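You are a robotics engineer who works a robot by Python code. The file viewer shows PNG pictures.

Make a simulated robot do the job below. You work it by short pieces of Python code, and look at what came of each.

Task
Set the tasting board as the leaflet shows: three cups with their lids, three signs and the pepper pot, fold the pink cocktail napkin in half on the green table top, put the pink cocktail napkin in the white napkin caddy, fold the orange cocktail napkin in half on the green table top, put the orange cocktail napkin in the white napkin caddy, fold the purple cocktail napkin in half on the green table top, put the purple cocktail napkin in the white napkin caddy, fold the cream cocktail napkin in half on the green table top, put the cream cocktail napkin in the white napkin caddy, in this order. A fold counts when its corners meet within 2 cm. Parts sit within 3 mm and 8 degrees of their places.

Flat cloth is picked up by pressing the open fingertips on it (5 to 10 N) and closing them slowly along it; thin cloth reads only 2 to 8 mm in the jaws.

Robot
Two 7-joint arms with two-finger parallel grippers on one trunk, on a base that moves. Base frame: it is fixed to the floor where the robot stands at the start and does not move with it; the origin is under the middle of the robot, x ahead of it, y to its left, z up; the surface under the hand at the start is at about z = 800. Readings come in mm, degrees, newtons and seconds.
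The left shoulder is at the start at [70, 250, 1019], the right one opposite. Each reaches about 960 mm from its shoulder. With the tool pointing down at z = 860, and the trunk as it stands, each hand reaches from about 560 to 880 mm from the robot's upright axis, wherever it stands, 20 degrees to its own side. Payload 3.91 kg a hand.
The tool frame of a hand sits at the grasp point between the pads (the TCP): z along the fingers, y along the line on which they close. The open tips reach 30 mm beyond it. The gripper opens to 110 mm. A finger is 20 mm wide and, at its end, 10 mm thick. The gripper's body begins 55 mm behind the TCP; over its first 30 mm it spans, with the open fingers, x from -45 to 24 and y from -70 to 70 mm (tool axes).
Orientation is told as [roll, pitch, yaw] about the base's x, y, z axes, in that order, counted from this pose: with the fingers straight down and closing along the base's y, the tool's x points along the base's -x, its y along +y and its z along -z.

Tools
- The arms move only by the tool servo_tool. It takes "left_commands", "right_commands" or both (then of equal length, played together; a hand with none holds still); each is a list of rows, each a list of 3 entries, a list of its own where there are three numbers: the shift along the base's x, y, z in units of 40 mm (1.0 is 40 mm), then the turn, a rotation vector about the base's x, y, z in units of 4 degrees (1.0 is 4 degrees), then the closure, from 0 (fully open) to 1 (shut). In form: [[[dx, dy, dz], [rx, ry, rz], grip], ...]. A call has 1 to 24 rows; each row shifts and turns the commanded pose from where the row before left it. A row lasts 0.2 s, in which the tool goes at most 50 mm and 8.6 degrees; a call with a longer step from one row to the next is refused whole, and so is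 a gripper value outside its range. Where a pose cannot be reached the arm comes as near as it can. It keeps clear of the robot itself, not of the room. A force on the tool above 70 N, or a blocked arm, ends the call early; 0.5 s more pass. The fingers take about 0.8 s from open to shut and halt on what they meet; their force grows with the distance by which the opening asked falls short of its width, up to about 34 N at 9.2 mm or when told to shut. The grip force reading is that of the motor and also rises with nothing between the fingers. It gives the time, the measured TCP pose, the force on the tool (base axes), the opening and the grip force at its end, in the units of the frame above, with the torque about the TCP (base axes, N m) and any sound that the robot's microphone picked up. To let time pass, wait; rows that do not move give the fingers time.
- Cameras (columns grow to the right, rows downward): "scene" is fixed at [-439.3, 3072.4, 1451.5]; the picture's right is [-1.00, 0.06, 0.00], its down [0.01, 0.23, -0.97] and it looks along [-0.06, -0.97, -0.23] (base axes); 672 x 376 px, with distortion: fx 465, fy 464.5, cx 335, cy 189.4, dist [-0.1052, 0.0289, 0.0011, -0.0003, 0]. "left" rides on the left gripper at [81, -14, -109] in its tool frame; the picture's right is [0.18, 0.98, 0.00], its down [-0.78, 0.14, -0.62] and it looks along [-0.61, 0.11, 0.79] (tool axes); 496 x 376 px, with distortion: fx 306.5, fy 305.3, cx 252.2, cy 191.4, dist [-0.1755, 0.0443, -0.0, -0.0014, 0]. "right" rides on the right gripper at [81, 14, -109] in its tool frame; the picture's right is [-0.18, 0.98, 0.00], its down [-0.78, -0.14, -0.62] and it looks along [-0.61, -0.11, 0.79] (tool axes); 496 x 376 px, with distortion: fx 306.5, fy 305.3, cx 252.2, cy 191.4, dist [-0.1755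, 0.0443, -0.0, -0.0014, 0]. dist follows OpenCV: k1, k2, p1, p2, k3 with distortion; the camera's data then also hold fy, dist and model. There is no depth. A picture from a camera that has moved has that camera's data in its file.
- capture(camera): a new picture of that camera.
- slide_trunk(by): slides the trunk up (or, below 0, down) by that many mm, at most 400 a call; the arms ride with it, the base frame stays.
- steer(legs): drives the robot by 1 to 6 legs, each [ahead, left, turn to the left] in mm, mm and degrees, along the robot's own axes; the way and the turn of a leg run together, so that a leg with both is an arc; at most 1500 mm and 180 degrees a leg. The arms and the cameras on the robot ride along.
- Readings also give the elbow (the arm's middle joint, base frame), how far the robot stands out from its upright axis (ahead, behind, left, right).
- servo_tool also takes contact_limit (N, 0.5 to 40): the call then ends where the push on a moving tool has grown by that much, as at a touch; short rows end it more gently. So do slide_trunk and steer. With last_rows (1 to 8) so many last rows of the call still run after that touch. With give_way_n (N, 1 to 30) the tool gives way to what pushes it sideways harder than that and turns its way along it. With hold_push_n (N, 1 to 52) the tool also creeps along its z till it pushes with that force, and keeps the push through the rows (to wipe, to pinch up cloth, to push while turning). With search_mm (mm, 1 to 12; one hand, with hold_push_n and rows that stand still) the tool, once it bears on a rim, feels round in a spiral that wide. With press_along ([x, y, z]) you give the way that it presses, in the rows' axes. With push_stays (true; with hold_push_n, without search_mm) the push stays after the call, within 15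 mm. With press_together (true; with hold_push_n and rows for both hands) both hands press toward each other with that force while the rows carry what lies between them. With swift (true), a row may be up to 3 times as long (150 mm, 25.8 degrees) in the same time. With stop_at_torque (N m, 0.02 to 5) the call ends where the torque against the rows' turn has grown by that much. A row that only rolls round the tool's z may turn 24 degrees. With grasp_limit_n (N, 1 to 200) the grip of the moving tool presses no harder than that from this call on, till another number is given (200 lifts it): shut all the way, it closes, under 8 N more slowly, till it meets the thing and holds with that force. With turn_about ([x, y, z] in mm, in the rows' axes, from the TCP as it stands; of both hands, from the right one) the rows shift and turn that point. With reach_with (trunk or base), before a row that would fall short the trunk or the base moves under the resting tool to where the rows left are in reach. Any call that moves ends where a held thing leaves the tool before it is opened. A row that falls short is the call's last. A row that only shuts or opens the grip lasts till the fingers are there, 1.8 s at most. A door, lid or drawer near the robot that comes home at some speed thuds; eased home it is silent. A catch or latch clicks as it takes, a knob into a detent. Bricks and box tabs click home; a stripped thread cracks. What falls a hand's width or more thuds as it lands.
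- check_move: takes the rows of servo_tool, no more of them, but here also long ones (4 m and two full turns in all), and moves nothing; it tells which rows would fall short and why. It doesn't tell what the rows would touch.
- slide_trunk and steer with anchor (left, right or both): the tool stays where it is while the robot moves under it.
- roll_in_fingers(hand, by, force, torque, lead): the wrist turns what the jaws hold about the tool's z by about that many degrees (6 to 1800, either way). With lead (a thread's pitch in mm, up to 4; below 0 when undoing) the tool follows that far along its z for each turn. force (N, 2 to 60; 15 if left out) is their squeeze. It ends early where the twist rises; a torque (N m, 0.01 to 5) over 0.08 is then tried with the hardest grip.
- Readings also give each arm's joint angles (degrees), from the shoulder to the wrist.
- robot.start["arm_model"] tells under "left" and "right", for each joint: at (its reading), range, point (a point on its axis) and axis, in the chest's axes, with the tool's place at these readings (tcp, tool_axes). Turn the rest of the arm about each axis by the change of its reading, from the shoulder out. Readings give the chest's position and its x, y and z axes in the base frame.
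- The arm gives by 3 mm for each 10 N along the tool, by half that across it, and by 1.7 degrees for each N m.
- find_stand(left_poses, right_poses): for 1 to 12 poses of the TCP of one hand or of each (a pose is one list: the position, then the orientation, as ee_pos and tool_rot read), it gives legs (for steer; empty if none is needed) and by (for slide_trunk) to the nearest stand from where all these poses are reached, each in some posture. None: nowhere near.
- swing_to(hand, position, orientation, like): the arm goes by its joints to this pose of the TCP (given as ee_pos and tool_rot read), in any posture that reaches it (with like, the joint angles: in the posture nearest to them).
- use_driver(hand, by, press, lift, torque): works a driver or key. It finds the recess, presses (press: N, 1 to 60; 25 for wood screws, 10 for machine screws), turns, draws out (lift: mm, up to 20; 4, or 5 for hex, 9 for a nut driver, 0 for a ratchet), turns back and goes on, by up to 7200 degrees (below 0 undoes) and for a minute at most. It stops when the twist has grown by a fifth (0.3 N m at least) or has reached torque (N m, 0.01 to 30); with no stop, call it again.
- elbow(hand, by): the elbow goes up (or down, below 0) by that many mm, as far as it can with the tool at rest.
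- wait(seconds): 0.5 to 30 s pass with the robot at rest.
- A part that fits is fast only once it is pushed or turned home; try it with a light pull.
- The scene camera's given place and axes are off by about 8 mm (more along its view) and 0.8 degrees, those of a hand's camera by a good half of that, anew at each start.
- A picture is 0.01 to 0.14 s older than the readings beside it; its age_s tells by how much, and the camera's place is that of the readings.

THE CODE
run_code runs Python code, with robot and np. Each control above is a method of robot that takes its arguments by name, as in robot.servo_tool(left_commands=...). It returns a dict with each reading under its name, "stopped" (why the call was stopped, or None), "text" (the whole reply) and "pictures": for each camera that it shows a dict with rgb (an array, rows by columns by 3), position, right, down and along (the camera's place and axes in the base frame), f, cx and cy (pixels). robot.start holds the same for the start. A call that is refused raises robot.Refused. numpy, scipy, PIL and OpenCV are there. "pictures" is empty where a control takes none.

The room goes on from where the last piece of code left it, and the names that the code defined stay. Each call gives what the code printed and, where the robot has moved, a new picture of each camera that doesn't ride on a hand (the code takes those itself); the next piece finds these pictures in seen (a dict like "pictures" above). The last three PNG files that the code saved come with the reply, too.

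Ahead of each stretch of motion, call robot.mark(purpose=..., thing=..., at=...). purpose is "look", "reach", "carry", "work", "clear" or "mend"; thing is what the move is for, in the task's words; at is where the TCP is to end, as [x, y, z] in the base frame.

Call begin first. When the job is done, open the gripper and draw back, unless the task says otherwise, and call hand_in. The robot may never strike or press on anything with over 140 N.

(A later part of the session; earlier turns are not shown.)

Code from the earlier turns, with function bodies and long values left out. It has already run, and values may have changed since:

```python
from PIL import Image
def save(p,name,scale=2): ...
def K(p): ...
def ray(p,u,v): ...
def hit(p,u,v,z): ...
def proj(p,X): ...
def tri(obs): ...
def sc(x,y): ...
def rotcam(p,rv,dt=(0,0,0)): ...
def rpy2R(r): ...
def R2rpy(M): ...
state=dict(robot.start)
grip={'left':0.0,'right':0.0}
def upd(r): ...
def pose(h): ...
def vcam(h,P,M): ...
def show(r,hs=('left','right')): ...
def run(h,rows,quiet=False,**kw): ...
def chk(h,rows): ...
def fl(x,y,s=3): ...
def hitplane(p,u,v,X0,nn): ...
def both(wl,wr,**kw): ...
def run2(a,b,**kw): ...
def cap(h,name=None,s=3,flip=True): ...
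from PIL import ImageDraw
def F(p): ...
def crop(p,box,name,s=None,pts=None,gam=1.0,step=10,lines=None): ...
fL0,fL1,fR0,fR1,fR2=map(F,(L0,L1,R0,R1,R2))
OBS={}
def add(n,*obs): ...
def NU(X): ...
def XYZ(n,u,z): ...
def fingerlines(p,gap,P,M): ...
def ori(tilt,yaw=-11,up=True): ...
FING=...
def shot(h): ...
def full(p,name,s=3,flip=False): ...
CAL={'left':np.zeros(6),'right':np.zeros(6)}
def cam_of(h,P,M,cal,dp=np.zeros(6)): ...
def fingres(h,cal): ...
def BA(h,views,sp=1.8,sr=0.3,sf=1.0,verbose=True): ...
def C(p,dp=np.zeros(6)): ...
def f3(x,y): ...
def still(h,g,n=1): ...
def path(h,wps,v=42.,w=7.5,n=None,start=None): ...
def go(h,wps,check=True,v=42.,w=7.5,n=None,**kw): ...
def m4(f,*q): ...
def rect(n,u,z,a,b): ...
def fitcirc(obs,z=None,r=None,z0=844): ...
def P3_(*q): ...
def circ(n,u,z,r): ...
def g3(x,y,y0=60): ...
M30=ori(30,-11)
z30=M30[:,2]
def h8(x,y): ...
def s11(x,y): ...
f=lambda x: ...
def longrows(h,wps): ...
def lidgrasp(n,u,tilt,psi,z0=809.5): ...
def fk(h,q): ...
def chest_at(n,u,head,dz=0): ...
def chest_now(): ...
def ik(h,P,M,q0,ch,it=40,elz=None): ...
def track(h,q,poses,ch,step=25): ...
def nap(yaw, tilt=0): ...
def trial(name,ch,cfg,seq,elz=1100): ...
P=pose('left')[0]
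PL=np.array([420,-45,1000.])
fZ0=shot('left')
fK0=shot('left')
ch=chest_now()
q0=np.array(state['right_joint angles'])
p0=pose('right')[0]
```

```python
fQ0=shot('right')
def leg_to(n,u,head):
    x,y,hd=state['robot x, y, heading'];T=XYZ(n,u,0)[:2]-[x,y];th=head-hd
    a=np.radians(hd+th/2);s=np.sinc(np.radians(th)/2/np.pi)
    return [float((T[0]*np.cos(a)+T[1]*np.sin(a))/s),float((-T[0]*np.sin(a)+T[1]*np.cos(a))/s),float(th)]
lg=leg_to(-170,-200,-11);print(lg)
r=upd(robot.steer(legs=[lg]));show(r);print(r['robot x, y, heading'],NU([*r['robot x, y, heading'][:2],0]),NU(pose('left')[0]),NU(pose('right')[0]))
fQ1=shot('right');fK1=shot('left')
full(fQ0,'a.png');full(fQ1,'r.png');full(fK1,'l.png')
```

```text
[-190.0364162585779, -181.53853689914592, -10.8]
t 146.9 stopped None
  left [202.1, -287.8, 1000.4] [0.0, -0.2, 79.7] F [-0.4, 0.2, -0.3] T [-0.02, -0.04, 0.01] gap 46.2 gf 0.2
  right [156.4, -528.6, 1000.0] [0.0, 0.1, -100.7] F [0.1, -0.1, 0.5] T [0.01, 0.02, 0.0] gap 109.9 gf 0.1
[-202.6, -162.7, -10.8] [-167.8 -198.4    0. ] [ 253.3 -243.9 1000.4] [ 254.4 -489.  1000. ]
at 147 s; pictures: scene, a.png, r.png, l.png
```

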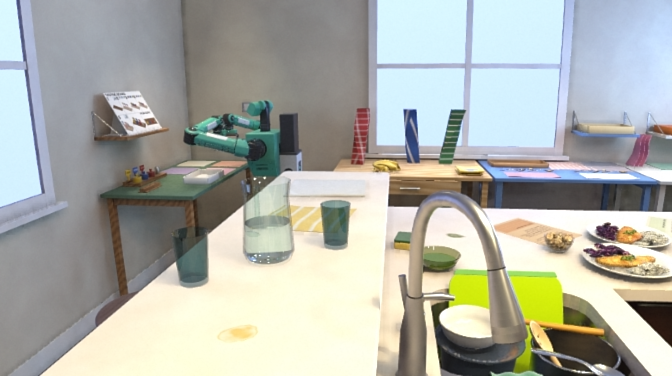

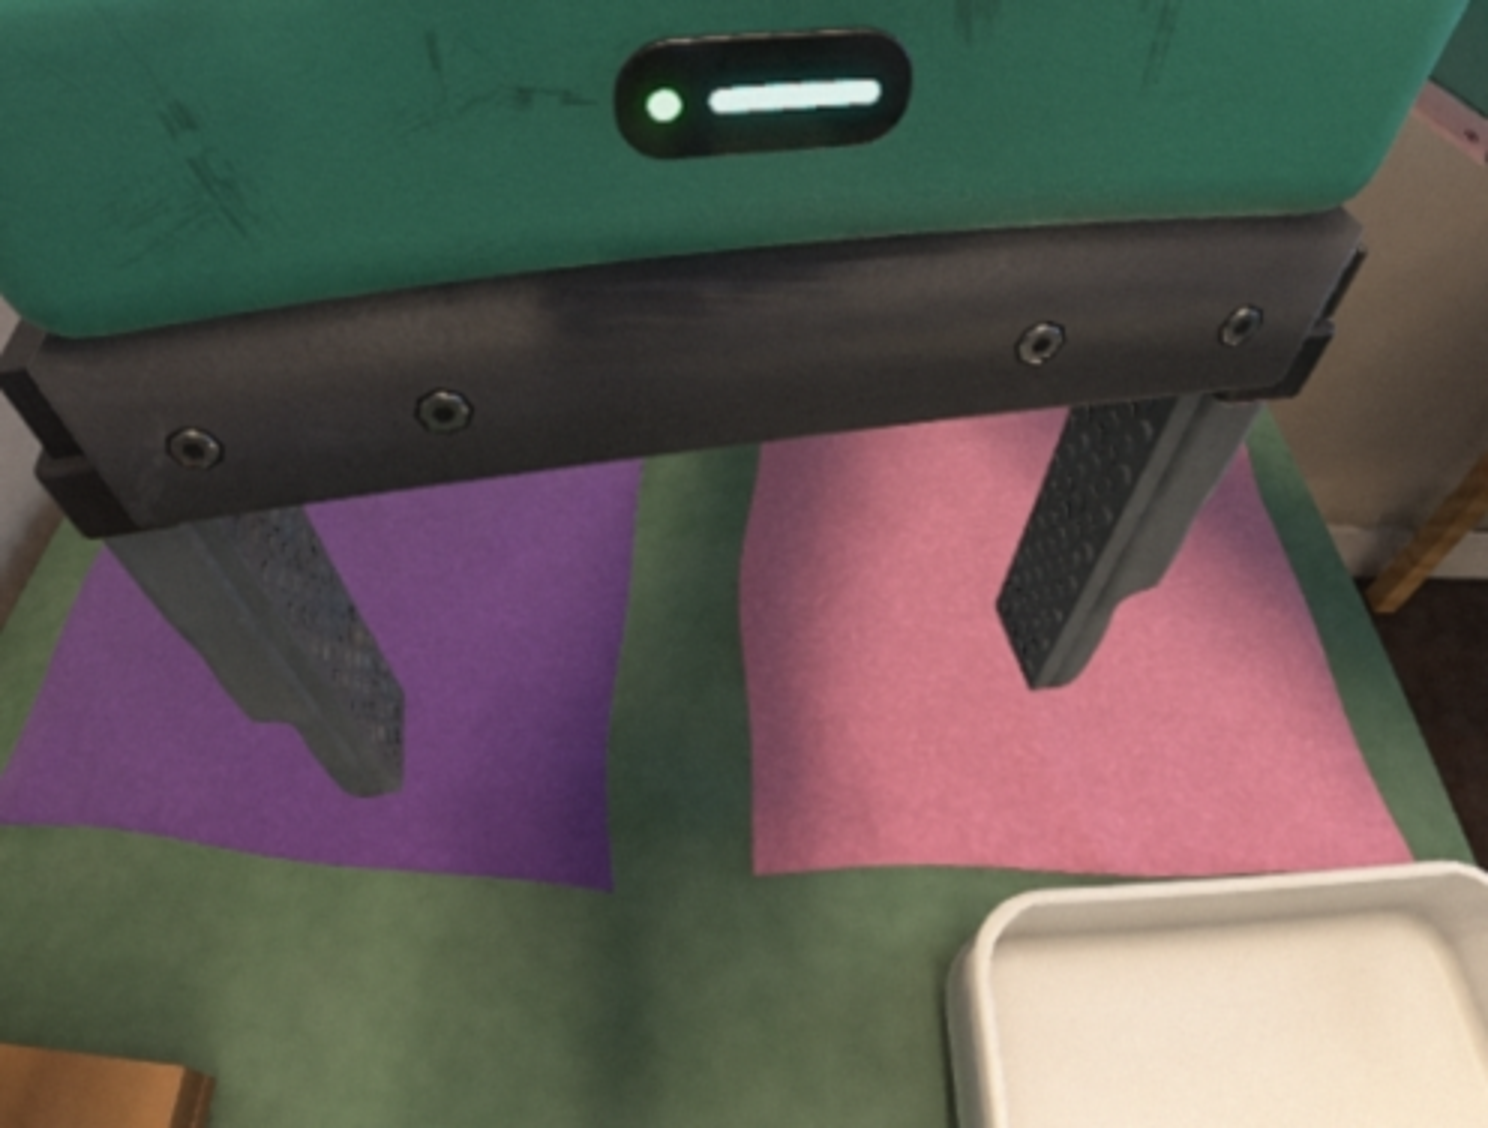

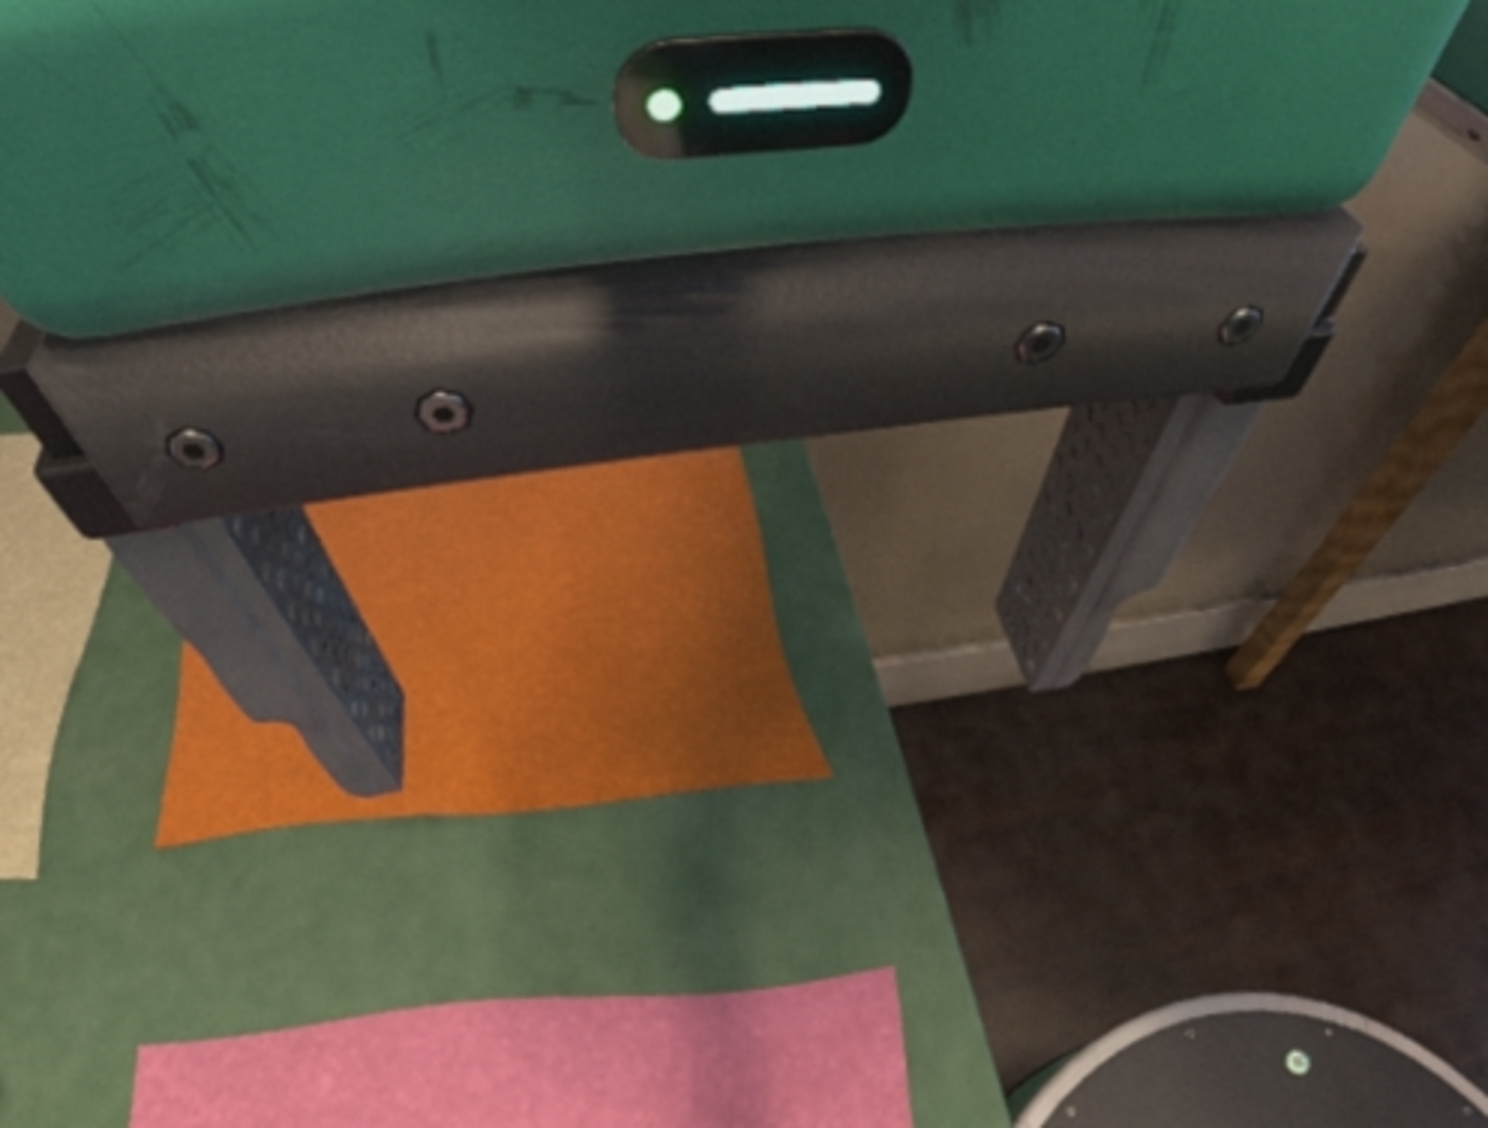

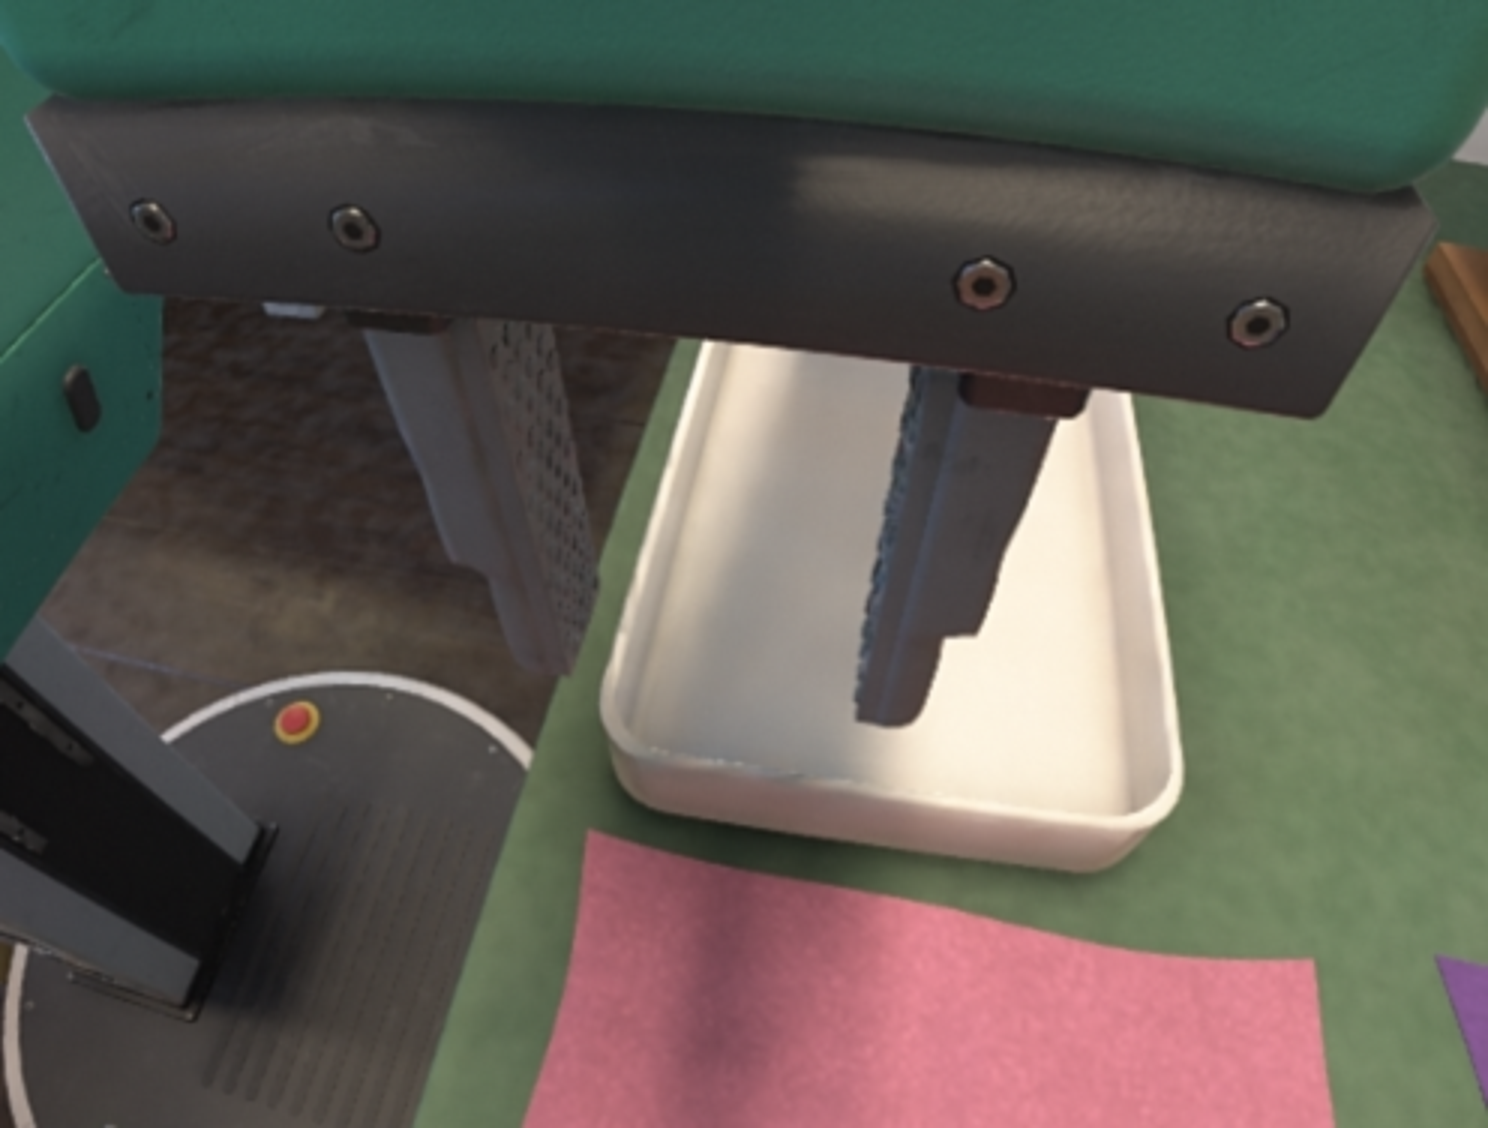

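```python
cE2=crop(fQ0,(70,160,170,280),'a.png',gam=.6)
cF2=crop(fQ0,(320,125,420,245),'b.png',gam=.6)
fR0['h']='right';fR0['P']=np.array(robot.start['right_ee_pos']);fR0['M']=rpy2R(robot.start['right_tool_rot'])
cR=crop(fR0,(100,160,496,376),'c.png',s=3)
```

```text
a.png origin 70 160 scale 9
b.png origin 320 125 scale 9
c.png origin 100 160 scale 3
at 147 s; pictures: a.png, b.png, c.png
```

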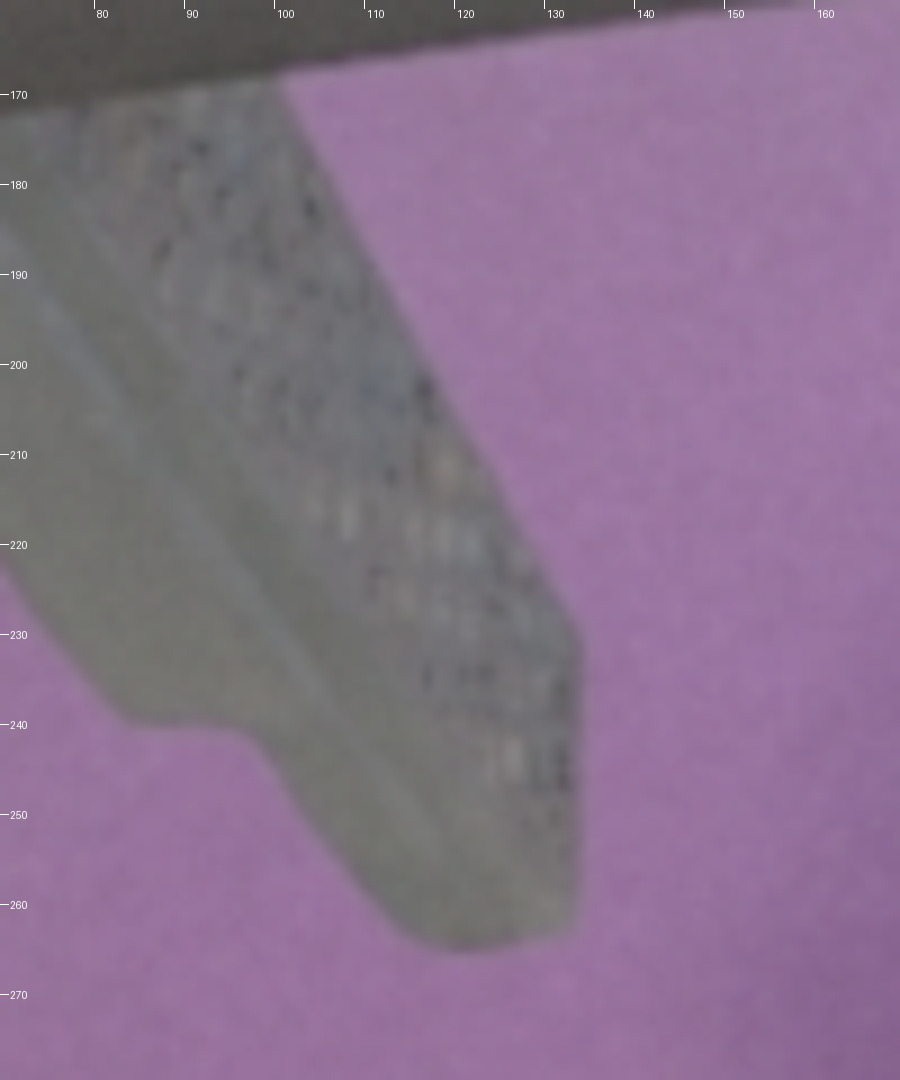

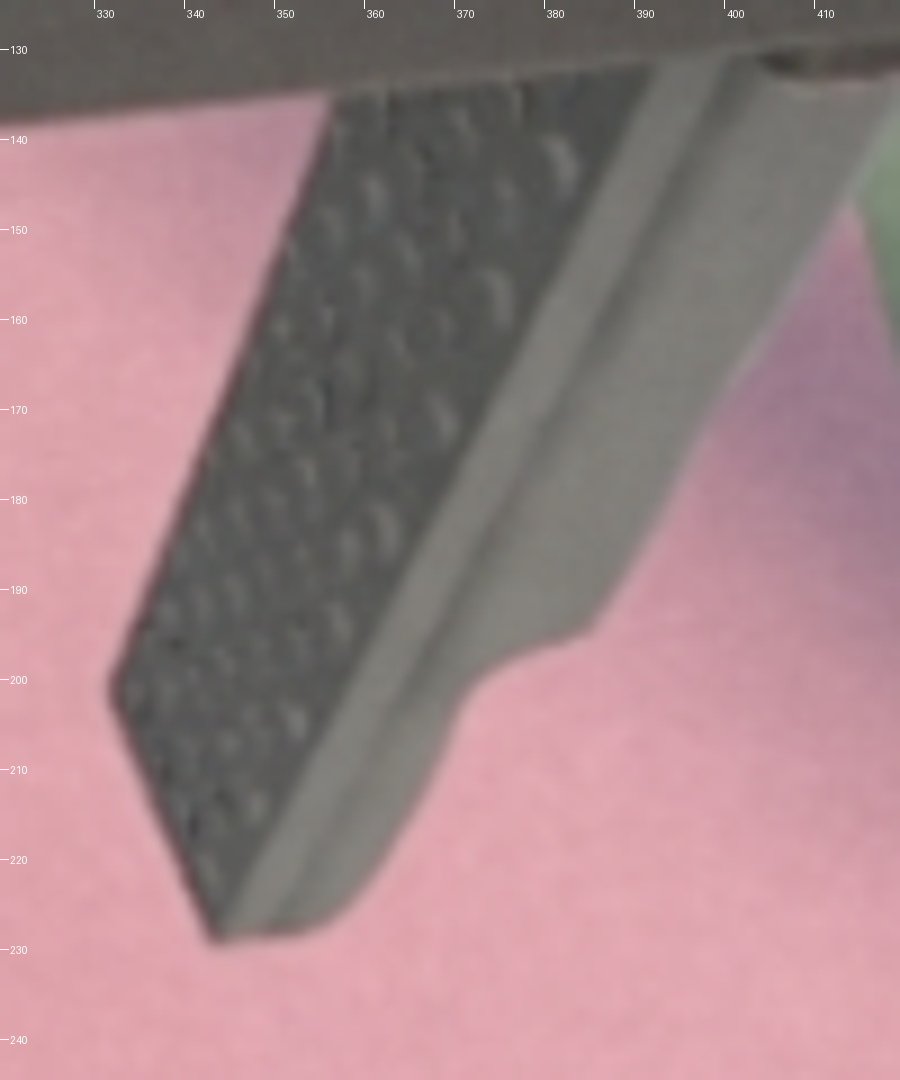

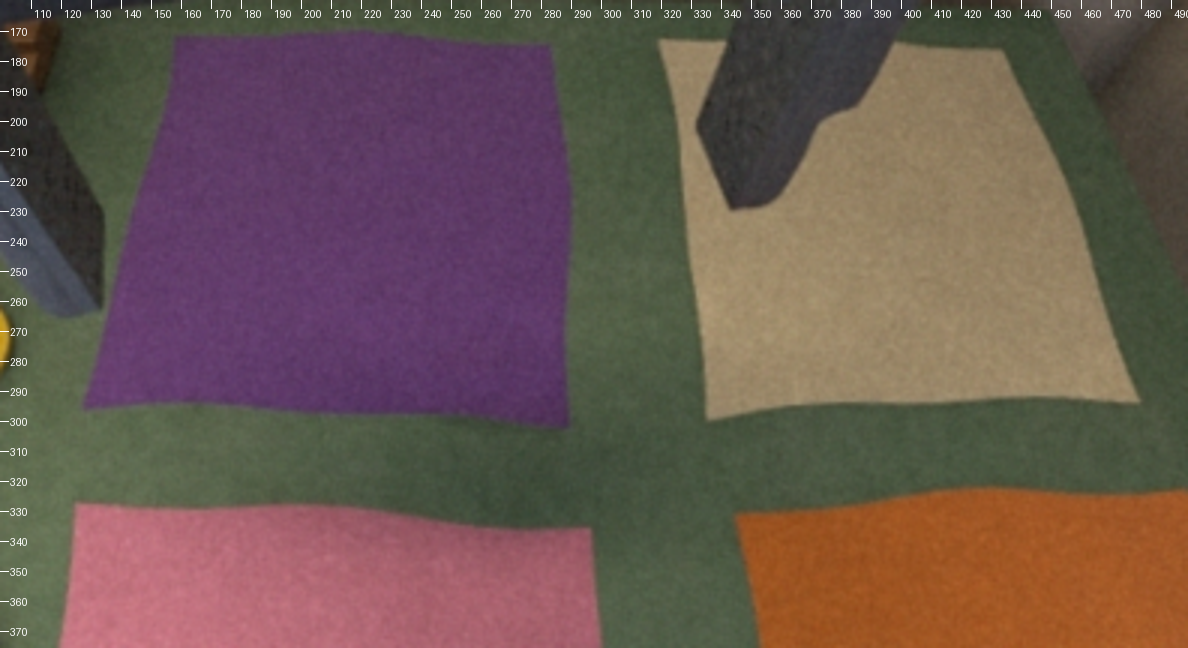

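```python
FING['right']=[('p',(10,55,30),cE2(578,930)),('p',(-10,55,30),cE2(585,635)),('l',(-10,55),cE2(280,75)),
 ('p',(10,-55,30),cF2(213,947)),('p',(-10,-55,30),cF2(105,688)),('l',(10,-55),cF2(657,60)),('l',(-10,-55),cF2(332,92))]
OBS['purNL']=[(fR0,*cR(83,409)),(fQ0,*f3(613,892))]
OBS['pkFL']=[(fR0,*cR(76,503)),(fQ0,*f3(754,875))]
OBS['pkFR']=[(fR0,*cR(591,527)),(fQ1,*f3(138,1046))]
OBS['orFL']=[(fR0,*cR(735,515)),(fQ1,*f3(156,849))]
OBS['crNL']=[(fR0,*cR(706,421)),(fQ1,*f3(38,879))]
calR,dpR,XR=BA('right',[fR0,fQ0,fQ1]);CAL['right']=calR
for n in XR: print(n,NU(XR[n]))
cq0,cq1,ck0,ck1=C(fQ0),C(fQ1),C(fK0),C(fK1)
ZT=799.5
print('pink R',[NU(hit(cq1,*f3(*q),ZT)) for q in[(138,1046),(894,966),(905,1080)]])
print('pink L',[NU(hit(ck1,*f3(*q),ZT)) for q in[(1314,960),(588,828),(570,970),(530,1110)]], 'purple NL',NU(hit(ck1,*f3(1436,955),ZT)),NU(hit(cq0,*f3(613,892),ZT)))
print('orange',[NU(hit(cq1,*f3(*q),ZT)) for q in[(156,849),(833,777)]])
print('table edge',[NU(hit(cq1,*f3(*q),798)) for q in[(805,442),(1010,1120)]],[NU(hit(ck1,*f3(*q),798)) for q in[(678,342),(415,1125)]])
print('wall floor',[NU(hit(cq1,*f3(*q),0)) for q in[(895,708),(1200,652),(1485,597)]])
print('leg',tri([(cq1,*f3(1248,688)),(cq0,*f3(1385,612))]),NU(hit(cq1,*f3(1248,688),0)))
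o,d=ray(cq1,*f3(1480,370));A=hit(cq1,*f3(1248,688),0);t=((A-o)[:2]@d[:2])/(d[:2]@d[:2]);print('leg top',NU(o+t*d))
for zz in(838,843,848):
  print(zz,'caddy near',[NU(hit(ck1,*f3(*q),zz))[:2] for q in[(702,342),(603,690)]],[NU(hit(ck0,*f3(*q),zz))[:2] for q in[(215,555),(5,822)]],'far',[NU(hit(ck1,*f3(*q),zz))[:2] for q in[(1132,395),(1183,770)]],'right',[NU(hit(ck1,*f3(*q),zz))[:2] for q in[(700,772),(1100,828)]],[NU(hit(cq0,*f3(*q),zz))[:2] for q in[(1050,889),(1420,863)]],'left',[NU(hit(ck0,*f3(*q),zz))[:2] for q in[(300,531),(610,635)]])
print('caddy base',[NU(hit(ck1,*f3(*q),798))[:2] for q in[(680,813),(1060,870)]])
```

```text
cal [-2.08, -2.59, -2.06, 0.06, -0.13, -0.24] 
dp [[-0.35, -0.08, -0.01, -0.02, 0.05, -0.01], [0.27, -0.13, 0.05, -0.01, -0.03, 0.0], [0.08, 0.21, -0.04, 0.02, 0.0, 0.06]] 
fing [ 0.1  0.7  0.1 -0.7  0.1  0.1  0.5 -0.4 -0.8  0.5 -0.7] rms 0.28063884863297545
purNL [ 504.8 -221.   798.3]
pkFL [ 456.5 -227.6  799.8]
pkFR [ 453.2 -477.5  801. ]
orFL [ 457.1 -548.1  800.7]
crNL [ 504.5 -540.4  801. ]
pink R [array([ 454.1, -478.3,  799.5]), array([ 200.6, -471.2,  799.5]), array([ 206.2, -435.6,  799.5])]
pink L [array([ 450.3, -226.4,  799.5]), array([ 199.8, -218.8,  799.5]), array([ 206.8, -267. ,  799.5]), array([ 206.1, -310.7,  799.5])] purple NL [ 496.8 -220.   799.5] [ 504.3 -220.5  799.5]
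orange [array([ 457.9, -549.1,  799.5]), array([ 204.9, -541.4,  799.5])]
table edge [array([ 177. , -712.2,  798. ]), array([ 176.9, -417.1,  798. ])] [array([172.4,  43.9, 798. ]), array([ 172.7, -323.3,  798. ])]
wall floor [array([ -57.9, -960.7,    0. ]), array([-533.6, -962.8,    0. ]), array([-1100.2,  -959. ,     0. ])]
leg (array([-761.7, -771.2,  -27.3]), [array([0.2, 0. ]), array([-0.2, -0. ])]) [-579.  -890.9    0. ]
leg top [-568.7 -908.2  594.1]
838 caddy near [array([196. ,  -2.7]), array([ 200.7, -184.9])] [array([190.9,  80.2]), array([193.5, -40.1])] far [array([389.3,   0. ]), array([ 391. , -181.5])] right [array([ 238.1, -207.6]), array([ 362.5, -205.5])] [array([ 366.9, -209.7]), array([ 237. , -211.7])] left [array([217., 103.]), array([351.9, 104.6])]
843 caddy near [array([197.4,  -8.8]), array([ 202. , -187.6])] [array([195.8,  77.9]), array([198.4, -40.1])] far [array([387.1,  -6.1]), array([ 388.7, -184.2])] right [array([ 238.8, -209.9]), array([ 360.7, -207.8])] [array([ 368.7, -208.2]), array([ 241.1, -210.1])] left [array([221.5, 100.3]), array([353.8, 101.8])]
848 caddy near [array([198.8, -14.9]), array([ 203.4, -190.2])] [array([200.8,  75.6]), array([203.3, -40.1])] far [array([384.8, -12.3]), array([ 386.4, -186.9])] right [array([ 239.4, -212.1]), array([ 359. , -210.1])] [array([ 370.5, -206.7]), array([ 245.3, -208.6])] left [array([226. ,  97.5]), array([355.8,  99.1])]
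caddy base [array([ 229.6, -206.5]), array([ 361.9, -205.1])]
at 147 s; pictures: none, as the robot has not moved
```

```python
def napM(h,tilt=0,dyaw=0): # tilt>0: wrist leans toward the robot
    return nap((79 if h=='left' else -101)+dyaw,tilt)
def go2(wl,wr,v=42.,w=7.5,n=None,check=True,**kw):
    n=n or max(len(path('left',wl,v=v,w=w)),len(path('right',wr,v=v,w=w)))
    a=path('left',wl,v=v,w=w,n=n);b=path('right',wr,v=v,w=w,n=n)
    if check:
        t=robot.check_move(left_commands=a,right_commands=b)['text']
        if 'every row' not in t: print('NOT MOVED:',t);raise RuntimeError(t)
    return rows2(a,b,**kw)
def rep(r):
    print('t',r.get('time'),'stopped',r.get('stopped'))
    for h in('left','right'):
        print(' ',h,NU(r[h+'_ee_pos']),r[h+'_tool_rot'],'F',NU(r[h+'_wrist_force']),'gap',r[h+'_finger_gap'],'gf',r[h+'_grip_force'],'elb',NU(r[h+'_elbow']).round(),'J',np.round(r[h+'_joint angles']))
def rows2(a,b,**kw):
    r=upd(robot.servo_tool(left_commands=a,right_commands=b,**kw));grip['left']=a[-1][2];grip['right']=b[-1][2];rep(r);return r
def G(mm): return 1-mm/110
def pair(name='p.png',box=(0,90,496,376),s=3,gam=.8,ovl=None):
    a,b=shot('left'),shot('right');ims=[]
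    for p in(a,b):
        x0,y0,x1,y1=box;im=Image.fromarray(((p['rgb'][y0:y1,x0:x1]/255.)**gam*255).astype(np.uint8)).resize(((x1-x0)*s,(y1-y0)*s),Image.BICUBIC)
        if ovl is not None:
            d=ImageDraw.Draw(im)
            for u,v in proj(C(p),ovl): X=(u-x0+.5)*s;Y=(v-y0+.5)*s;d.ellipse([X-2,Y-2,X+2,Y+2],fill=(0,255,255))
        ims.append(im)
    ims[0].save('l.png');ims[1].save('r.png');return a,b
def px(x,y): return ((x+.5)/3-.5,90+(y+.5)/3-.5)
robot.mark(purpose='reach',thing='pink cocktail napkin',at=XYZ(231,-238,830).tolist())
r=go2([(XYZ(231,-238,870),napM('left'),G(40)),(XYZ(231,-238,840),None,None,18)],[(XYZ(231,-454,870),napM('right'),G(40)),(XYZ(231,-454,840),None,None,18)])
a0,b0=pair()
```

```text
t 148.9 stopped None
  left [ 231.3 -237.4  839.5] [0.1, 0.0, 79.2] F [-0.2 -0.1 -0.3] gap 38.9 gf 0.1 elb [ 293.  129. 1029.] J [ 92.  14. -89. 118. -88.  90.  13.]
  right [ 230.8 -452.8  839.2] [0.0, -0.2, -101.0] F [-0.1  0.1  0.4] gap 39.6 gf 0.1 elb [ 102. -800. 1034.] J [ 95.  64. -93. 137. -88.  90. -17.]
at 149 s; pictures: scene, l.png, r.png
```

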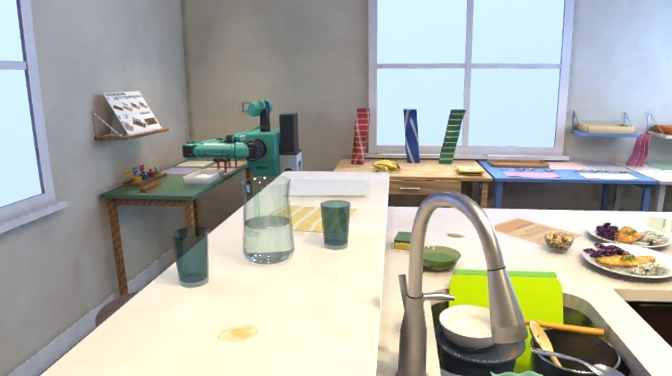

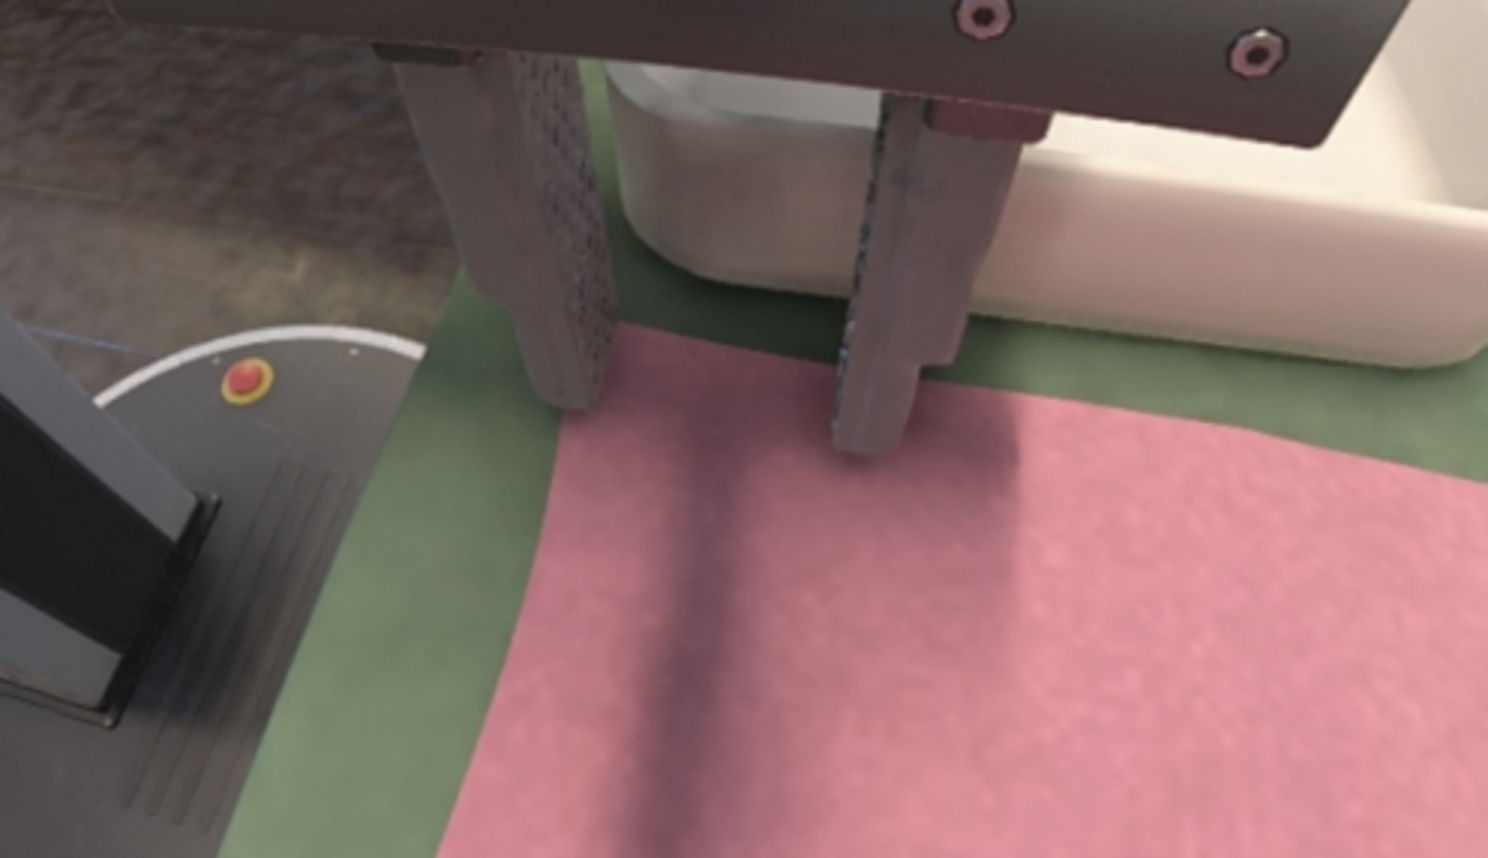

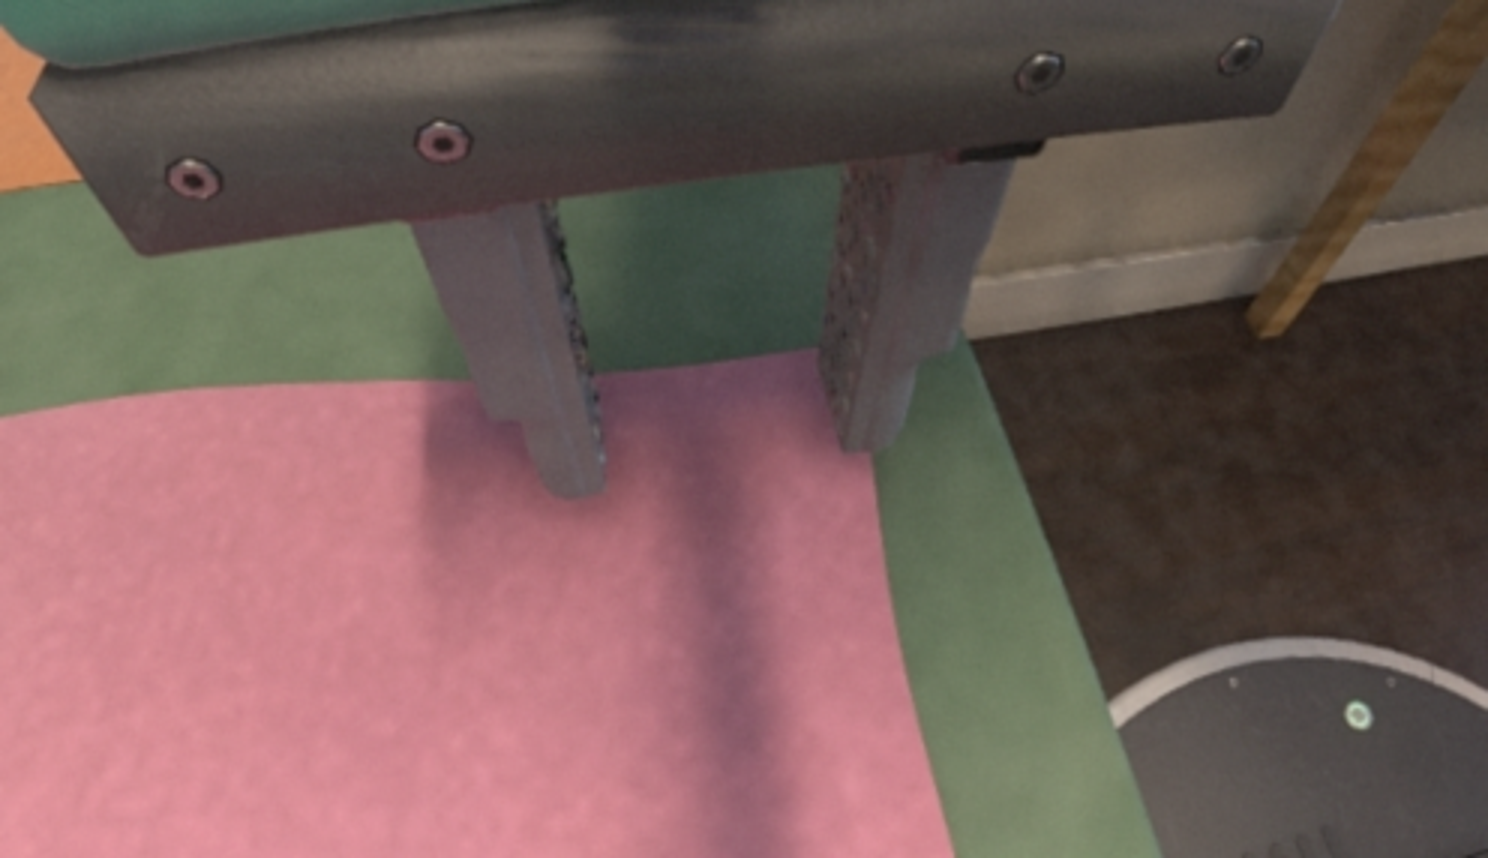

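```python
print([NU(hit(C(a0),*px(*q),799)) for q in[(560,420),(630,325)]],[NU(hit(C(b0),*px(*q),799)) for q in[(873,460),(815,350)]])
Z=[0,0,0]
def pinch(g0,push=7,npress=4,steps=7):
    rows=[[Z,Z,G(g0)]]*npress+[[Z,Z,G(g0*(1-(k+1)/steps))] for k in range(steps)]
    return rows2(rows,rows,hold_push_n=push)
robot.mark(purpose='work',thing='pink cocktail napkin',at=XYZ(231,-238,829).tolist())
r=pinch(40);print(r['text'][-300:])
a1,b1=pair()
```

```text
[array([ 203.1, -244.5,  799. ]), array([ 210.5, -222. ,  799. ])] [array([ 203.1, -445.8,  799. ]), array([ 208. , -471.6,  799. ])]
t 157.2 stopped None
  left [ 231.5 -238.   830. ] [0.0, 0.3, 79.1] F [-0.5  0.4 10. ] gap 7.4 gf 4.4 elb [ 294.  128. 1022.] J [ 91.  14. -90. 118. -90.  90.  13.]
  right [ 231.5 -452.6  832. ] [0.2, 0.3, -100.7] F [0.6 3.1 3.8] gap 2.2 gf 10.8 elb [ 100. -801. 1029.] J [ 94.  64. -93. 137. -89.  89. -17.]
out the tool's z of: [190.0, -150.0]
trunk travel left (down, up): [-454.0, 486.0]
robot x, y, heading: [-202.4, -162.6, -10.7]
stands out: [530.0, 290.0, 390.0, 670.0]
chest position: [-199.8, -167.1, 1017.0]
chest axes: [[0.9832, -0.1826, -0.0028], [0.1826, 0.9832, 0.0008], [0.0026, -0.0013, 1.0]]
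at 157 s; pictures: scene, l.png, r.png
```

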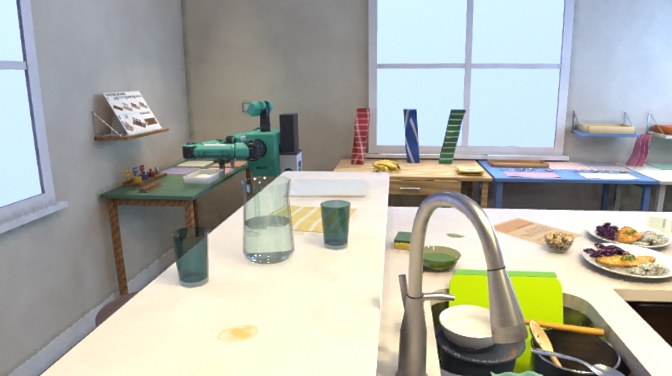

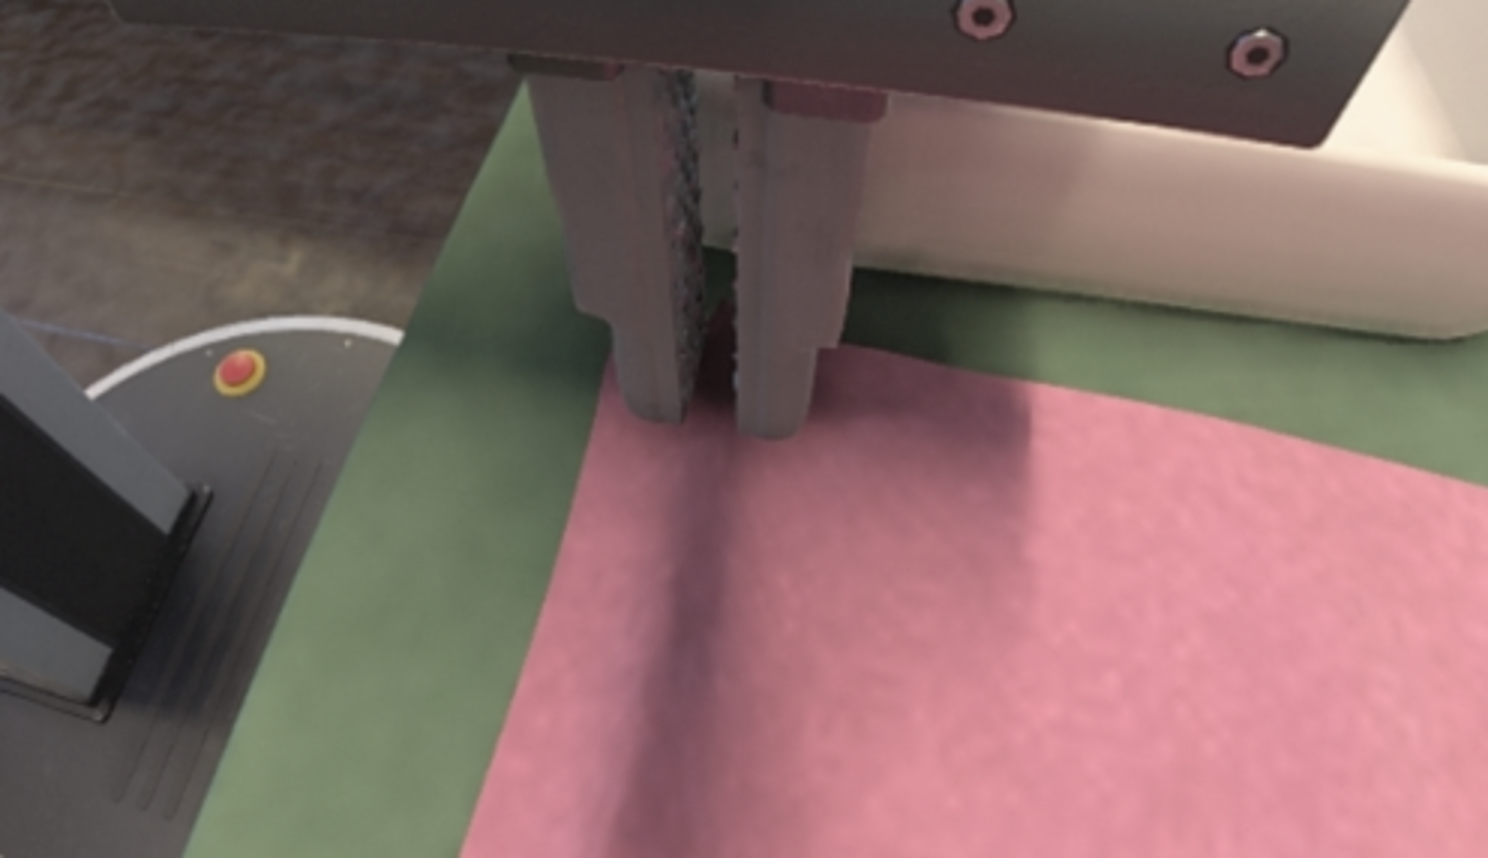

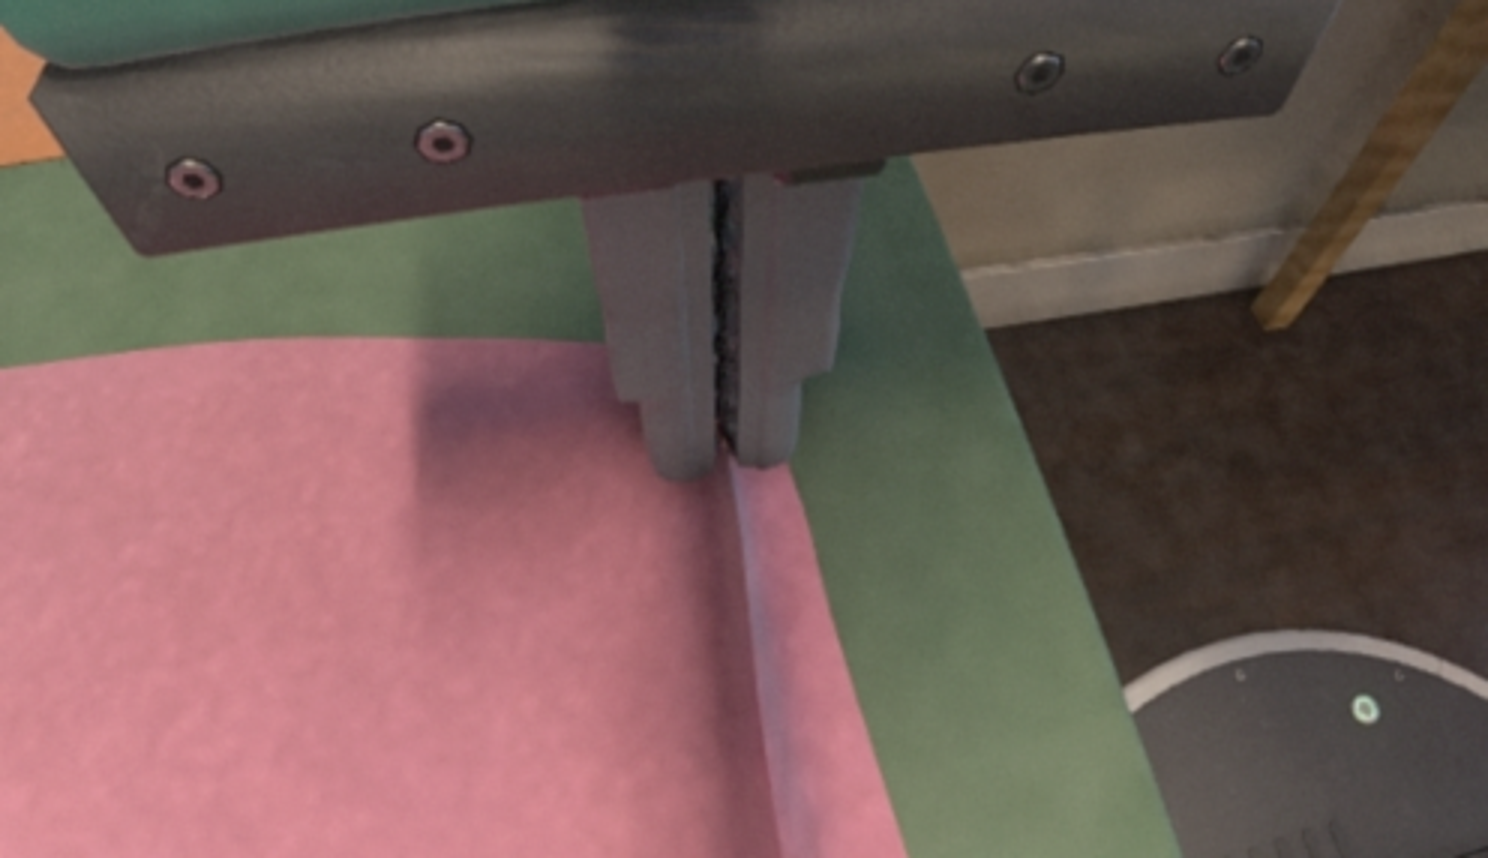

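```python
print(r['text'])
_=crop(a1,(170,150,320,300),'a.png',gam=.6);_=crop(b1,(170,170,320,320),'b.png',gam=.6)
q=robot.capture(camera='left');print(q['text'],q['taken'])
```

```text
time: 157.2
left_ee_pos: [181.8, -277.8, 830.0]
left_tool_rot: [0.0, 0.3, 79.1]
left_wrist_force: [-0.4, 0.5, 10.0]
left_mean force: [-0.65, -1.18, 6.2]
left_wrist_torque: [0.07, -0.09, 0.0]
left_finger_gap: 7.4
left_grip_force: 4.4
left_joint angles: [90.7, 13.8, -90.0, 117.5, -89.6, 89.6, 13.2]
left_elbow: [312.9, 70.0, 1022.1]
right_ee_pos: [140.9, -488.5, 832.0]
right_tool_rot: [0.2, 0.3, -100.7]
right_wrist_force: [1.2, 2.9, 3.8]
right_mean force: [0.83, 2.06, 6.31]
right_wrist_torque: [0.03, -0.07, 0.03]
right_finger_gap: 2.2
right_grip_force: 10.8
right_joint angles: [93.8, 64.2, -92.9, 136.6, -88.8, 88.8, -17.4]
right_elbow: [-55.1, -805.0, 1029.1]
left joints allow a turn about the tool's z of: [180.0, -160.0]
right joints allow a turn about the tool's z of: [190.0, -150.0]
trunk travel left (down, up): [-454.0, 486.0]
robot x, y, heading: [-202.4, -162.6, -10.7]
stands out: [530.0, 290.0, 390.0, 670.0]
chest position: [-199.8, -167.1, 1017.0]
chest axes: [[0.9832, -0.1826, -0.0028], [0.1826, 0.9832, 0.0008], [0.0026, -0.0013, 1.0]]
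a.png origin 170 150 scale 7
b.png origin 170 170 scale 7
taken
at 157 s; pictures: a.png, b.png
```

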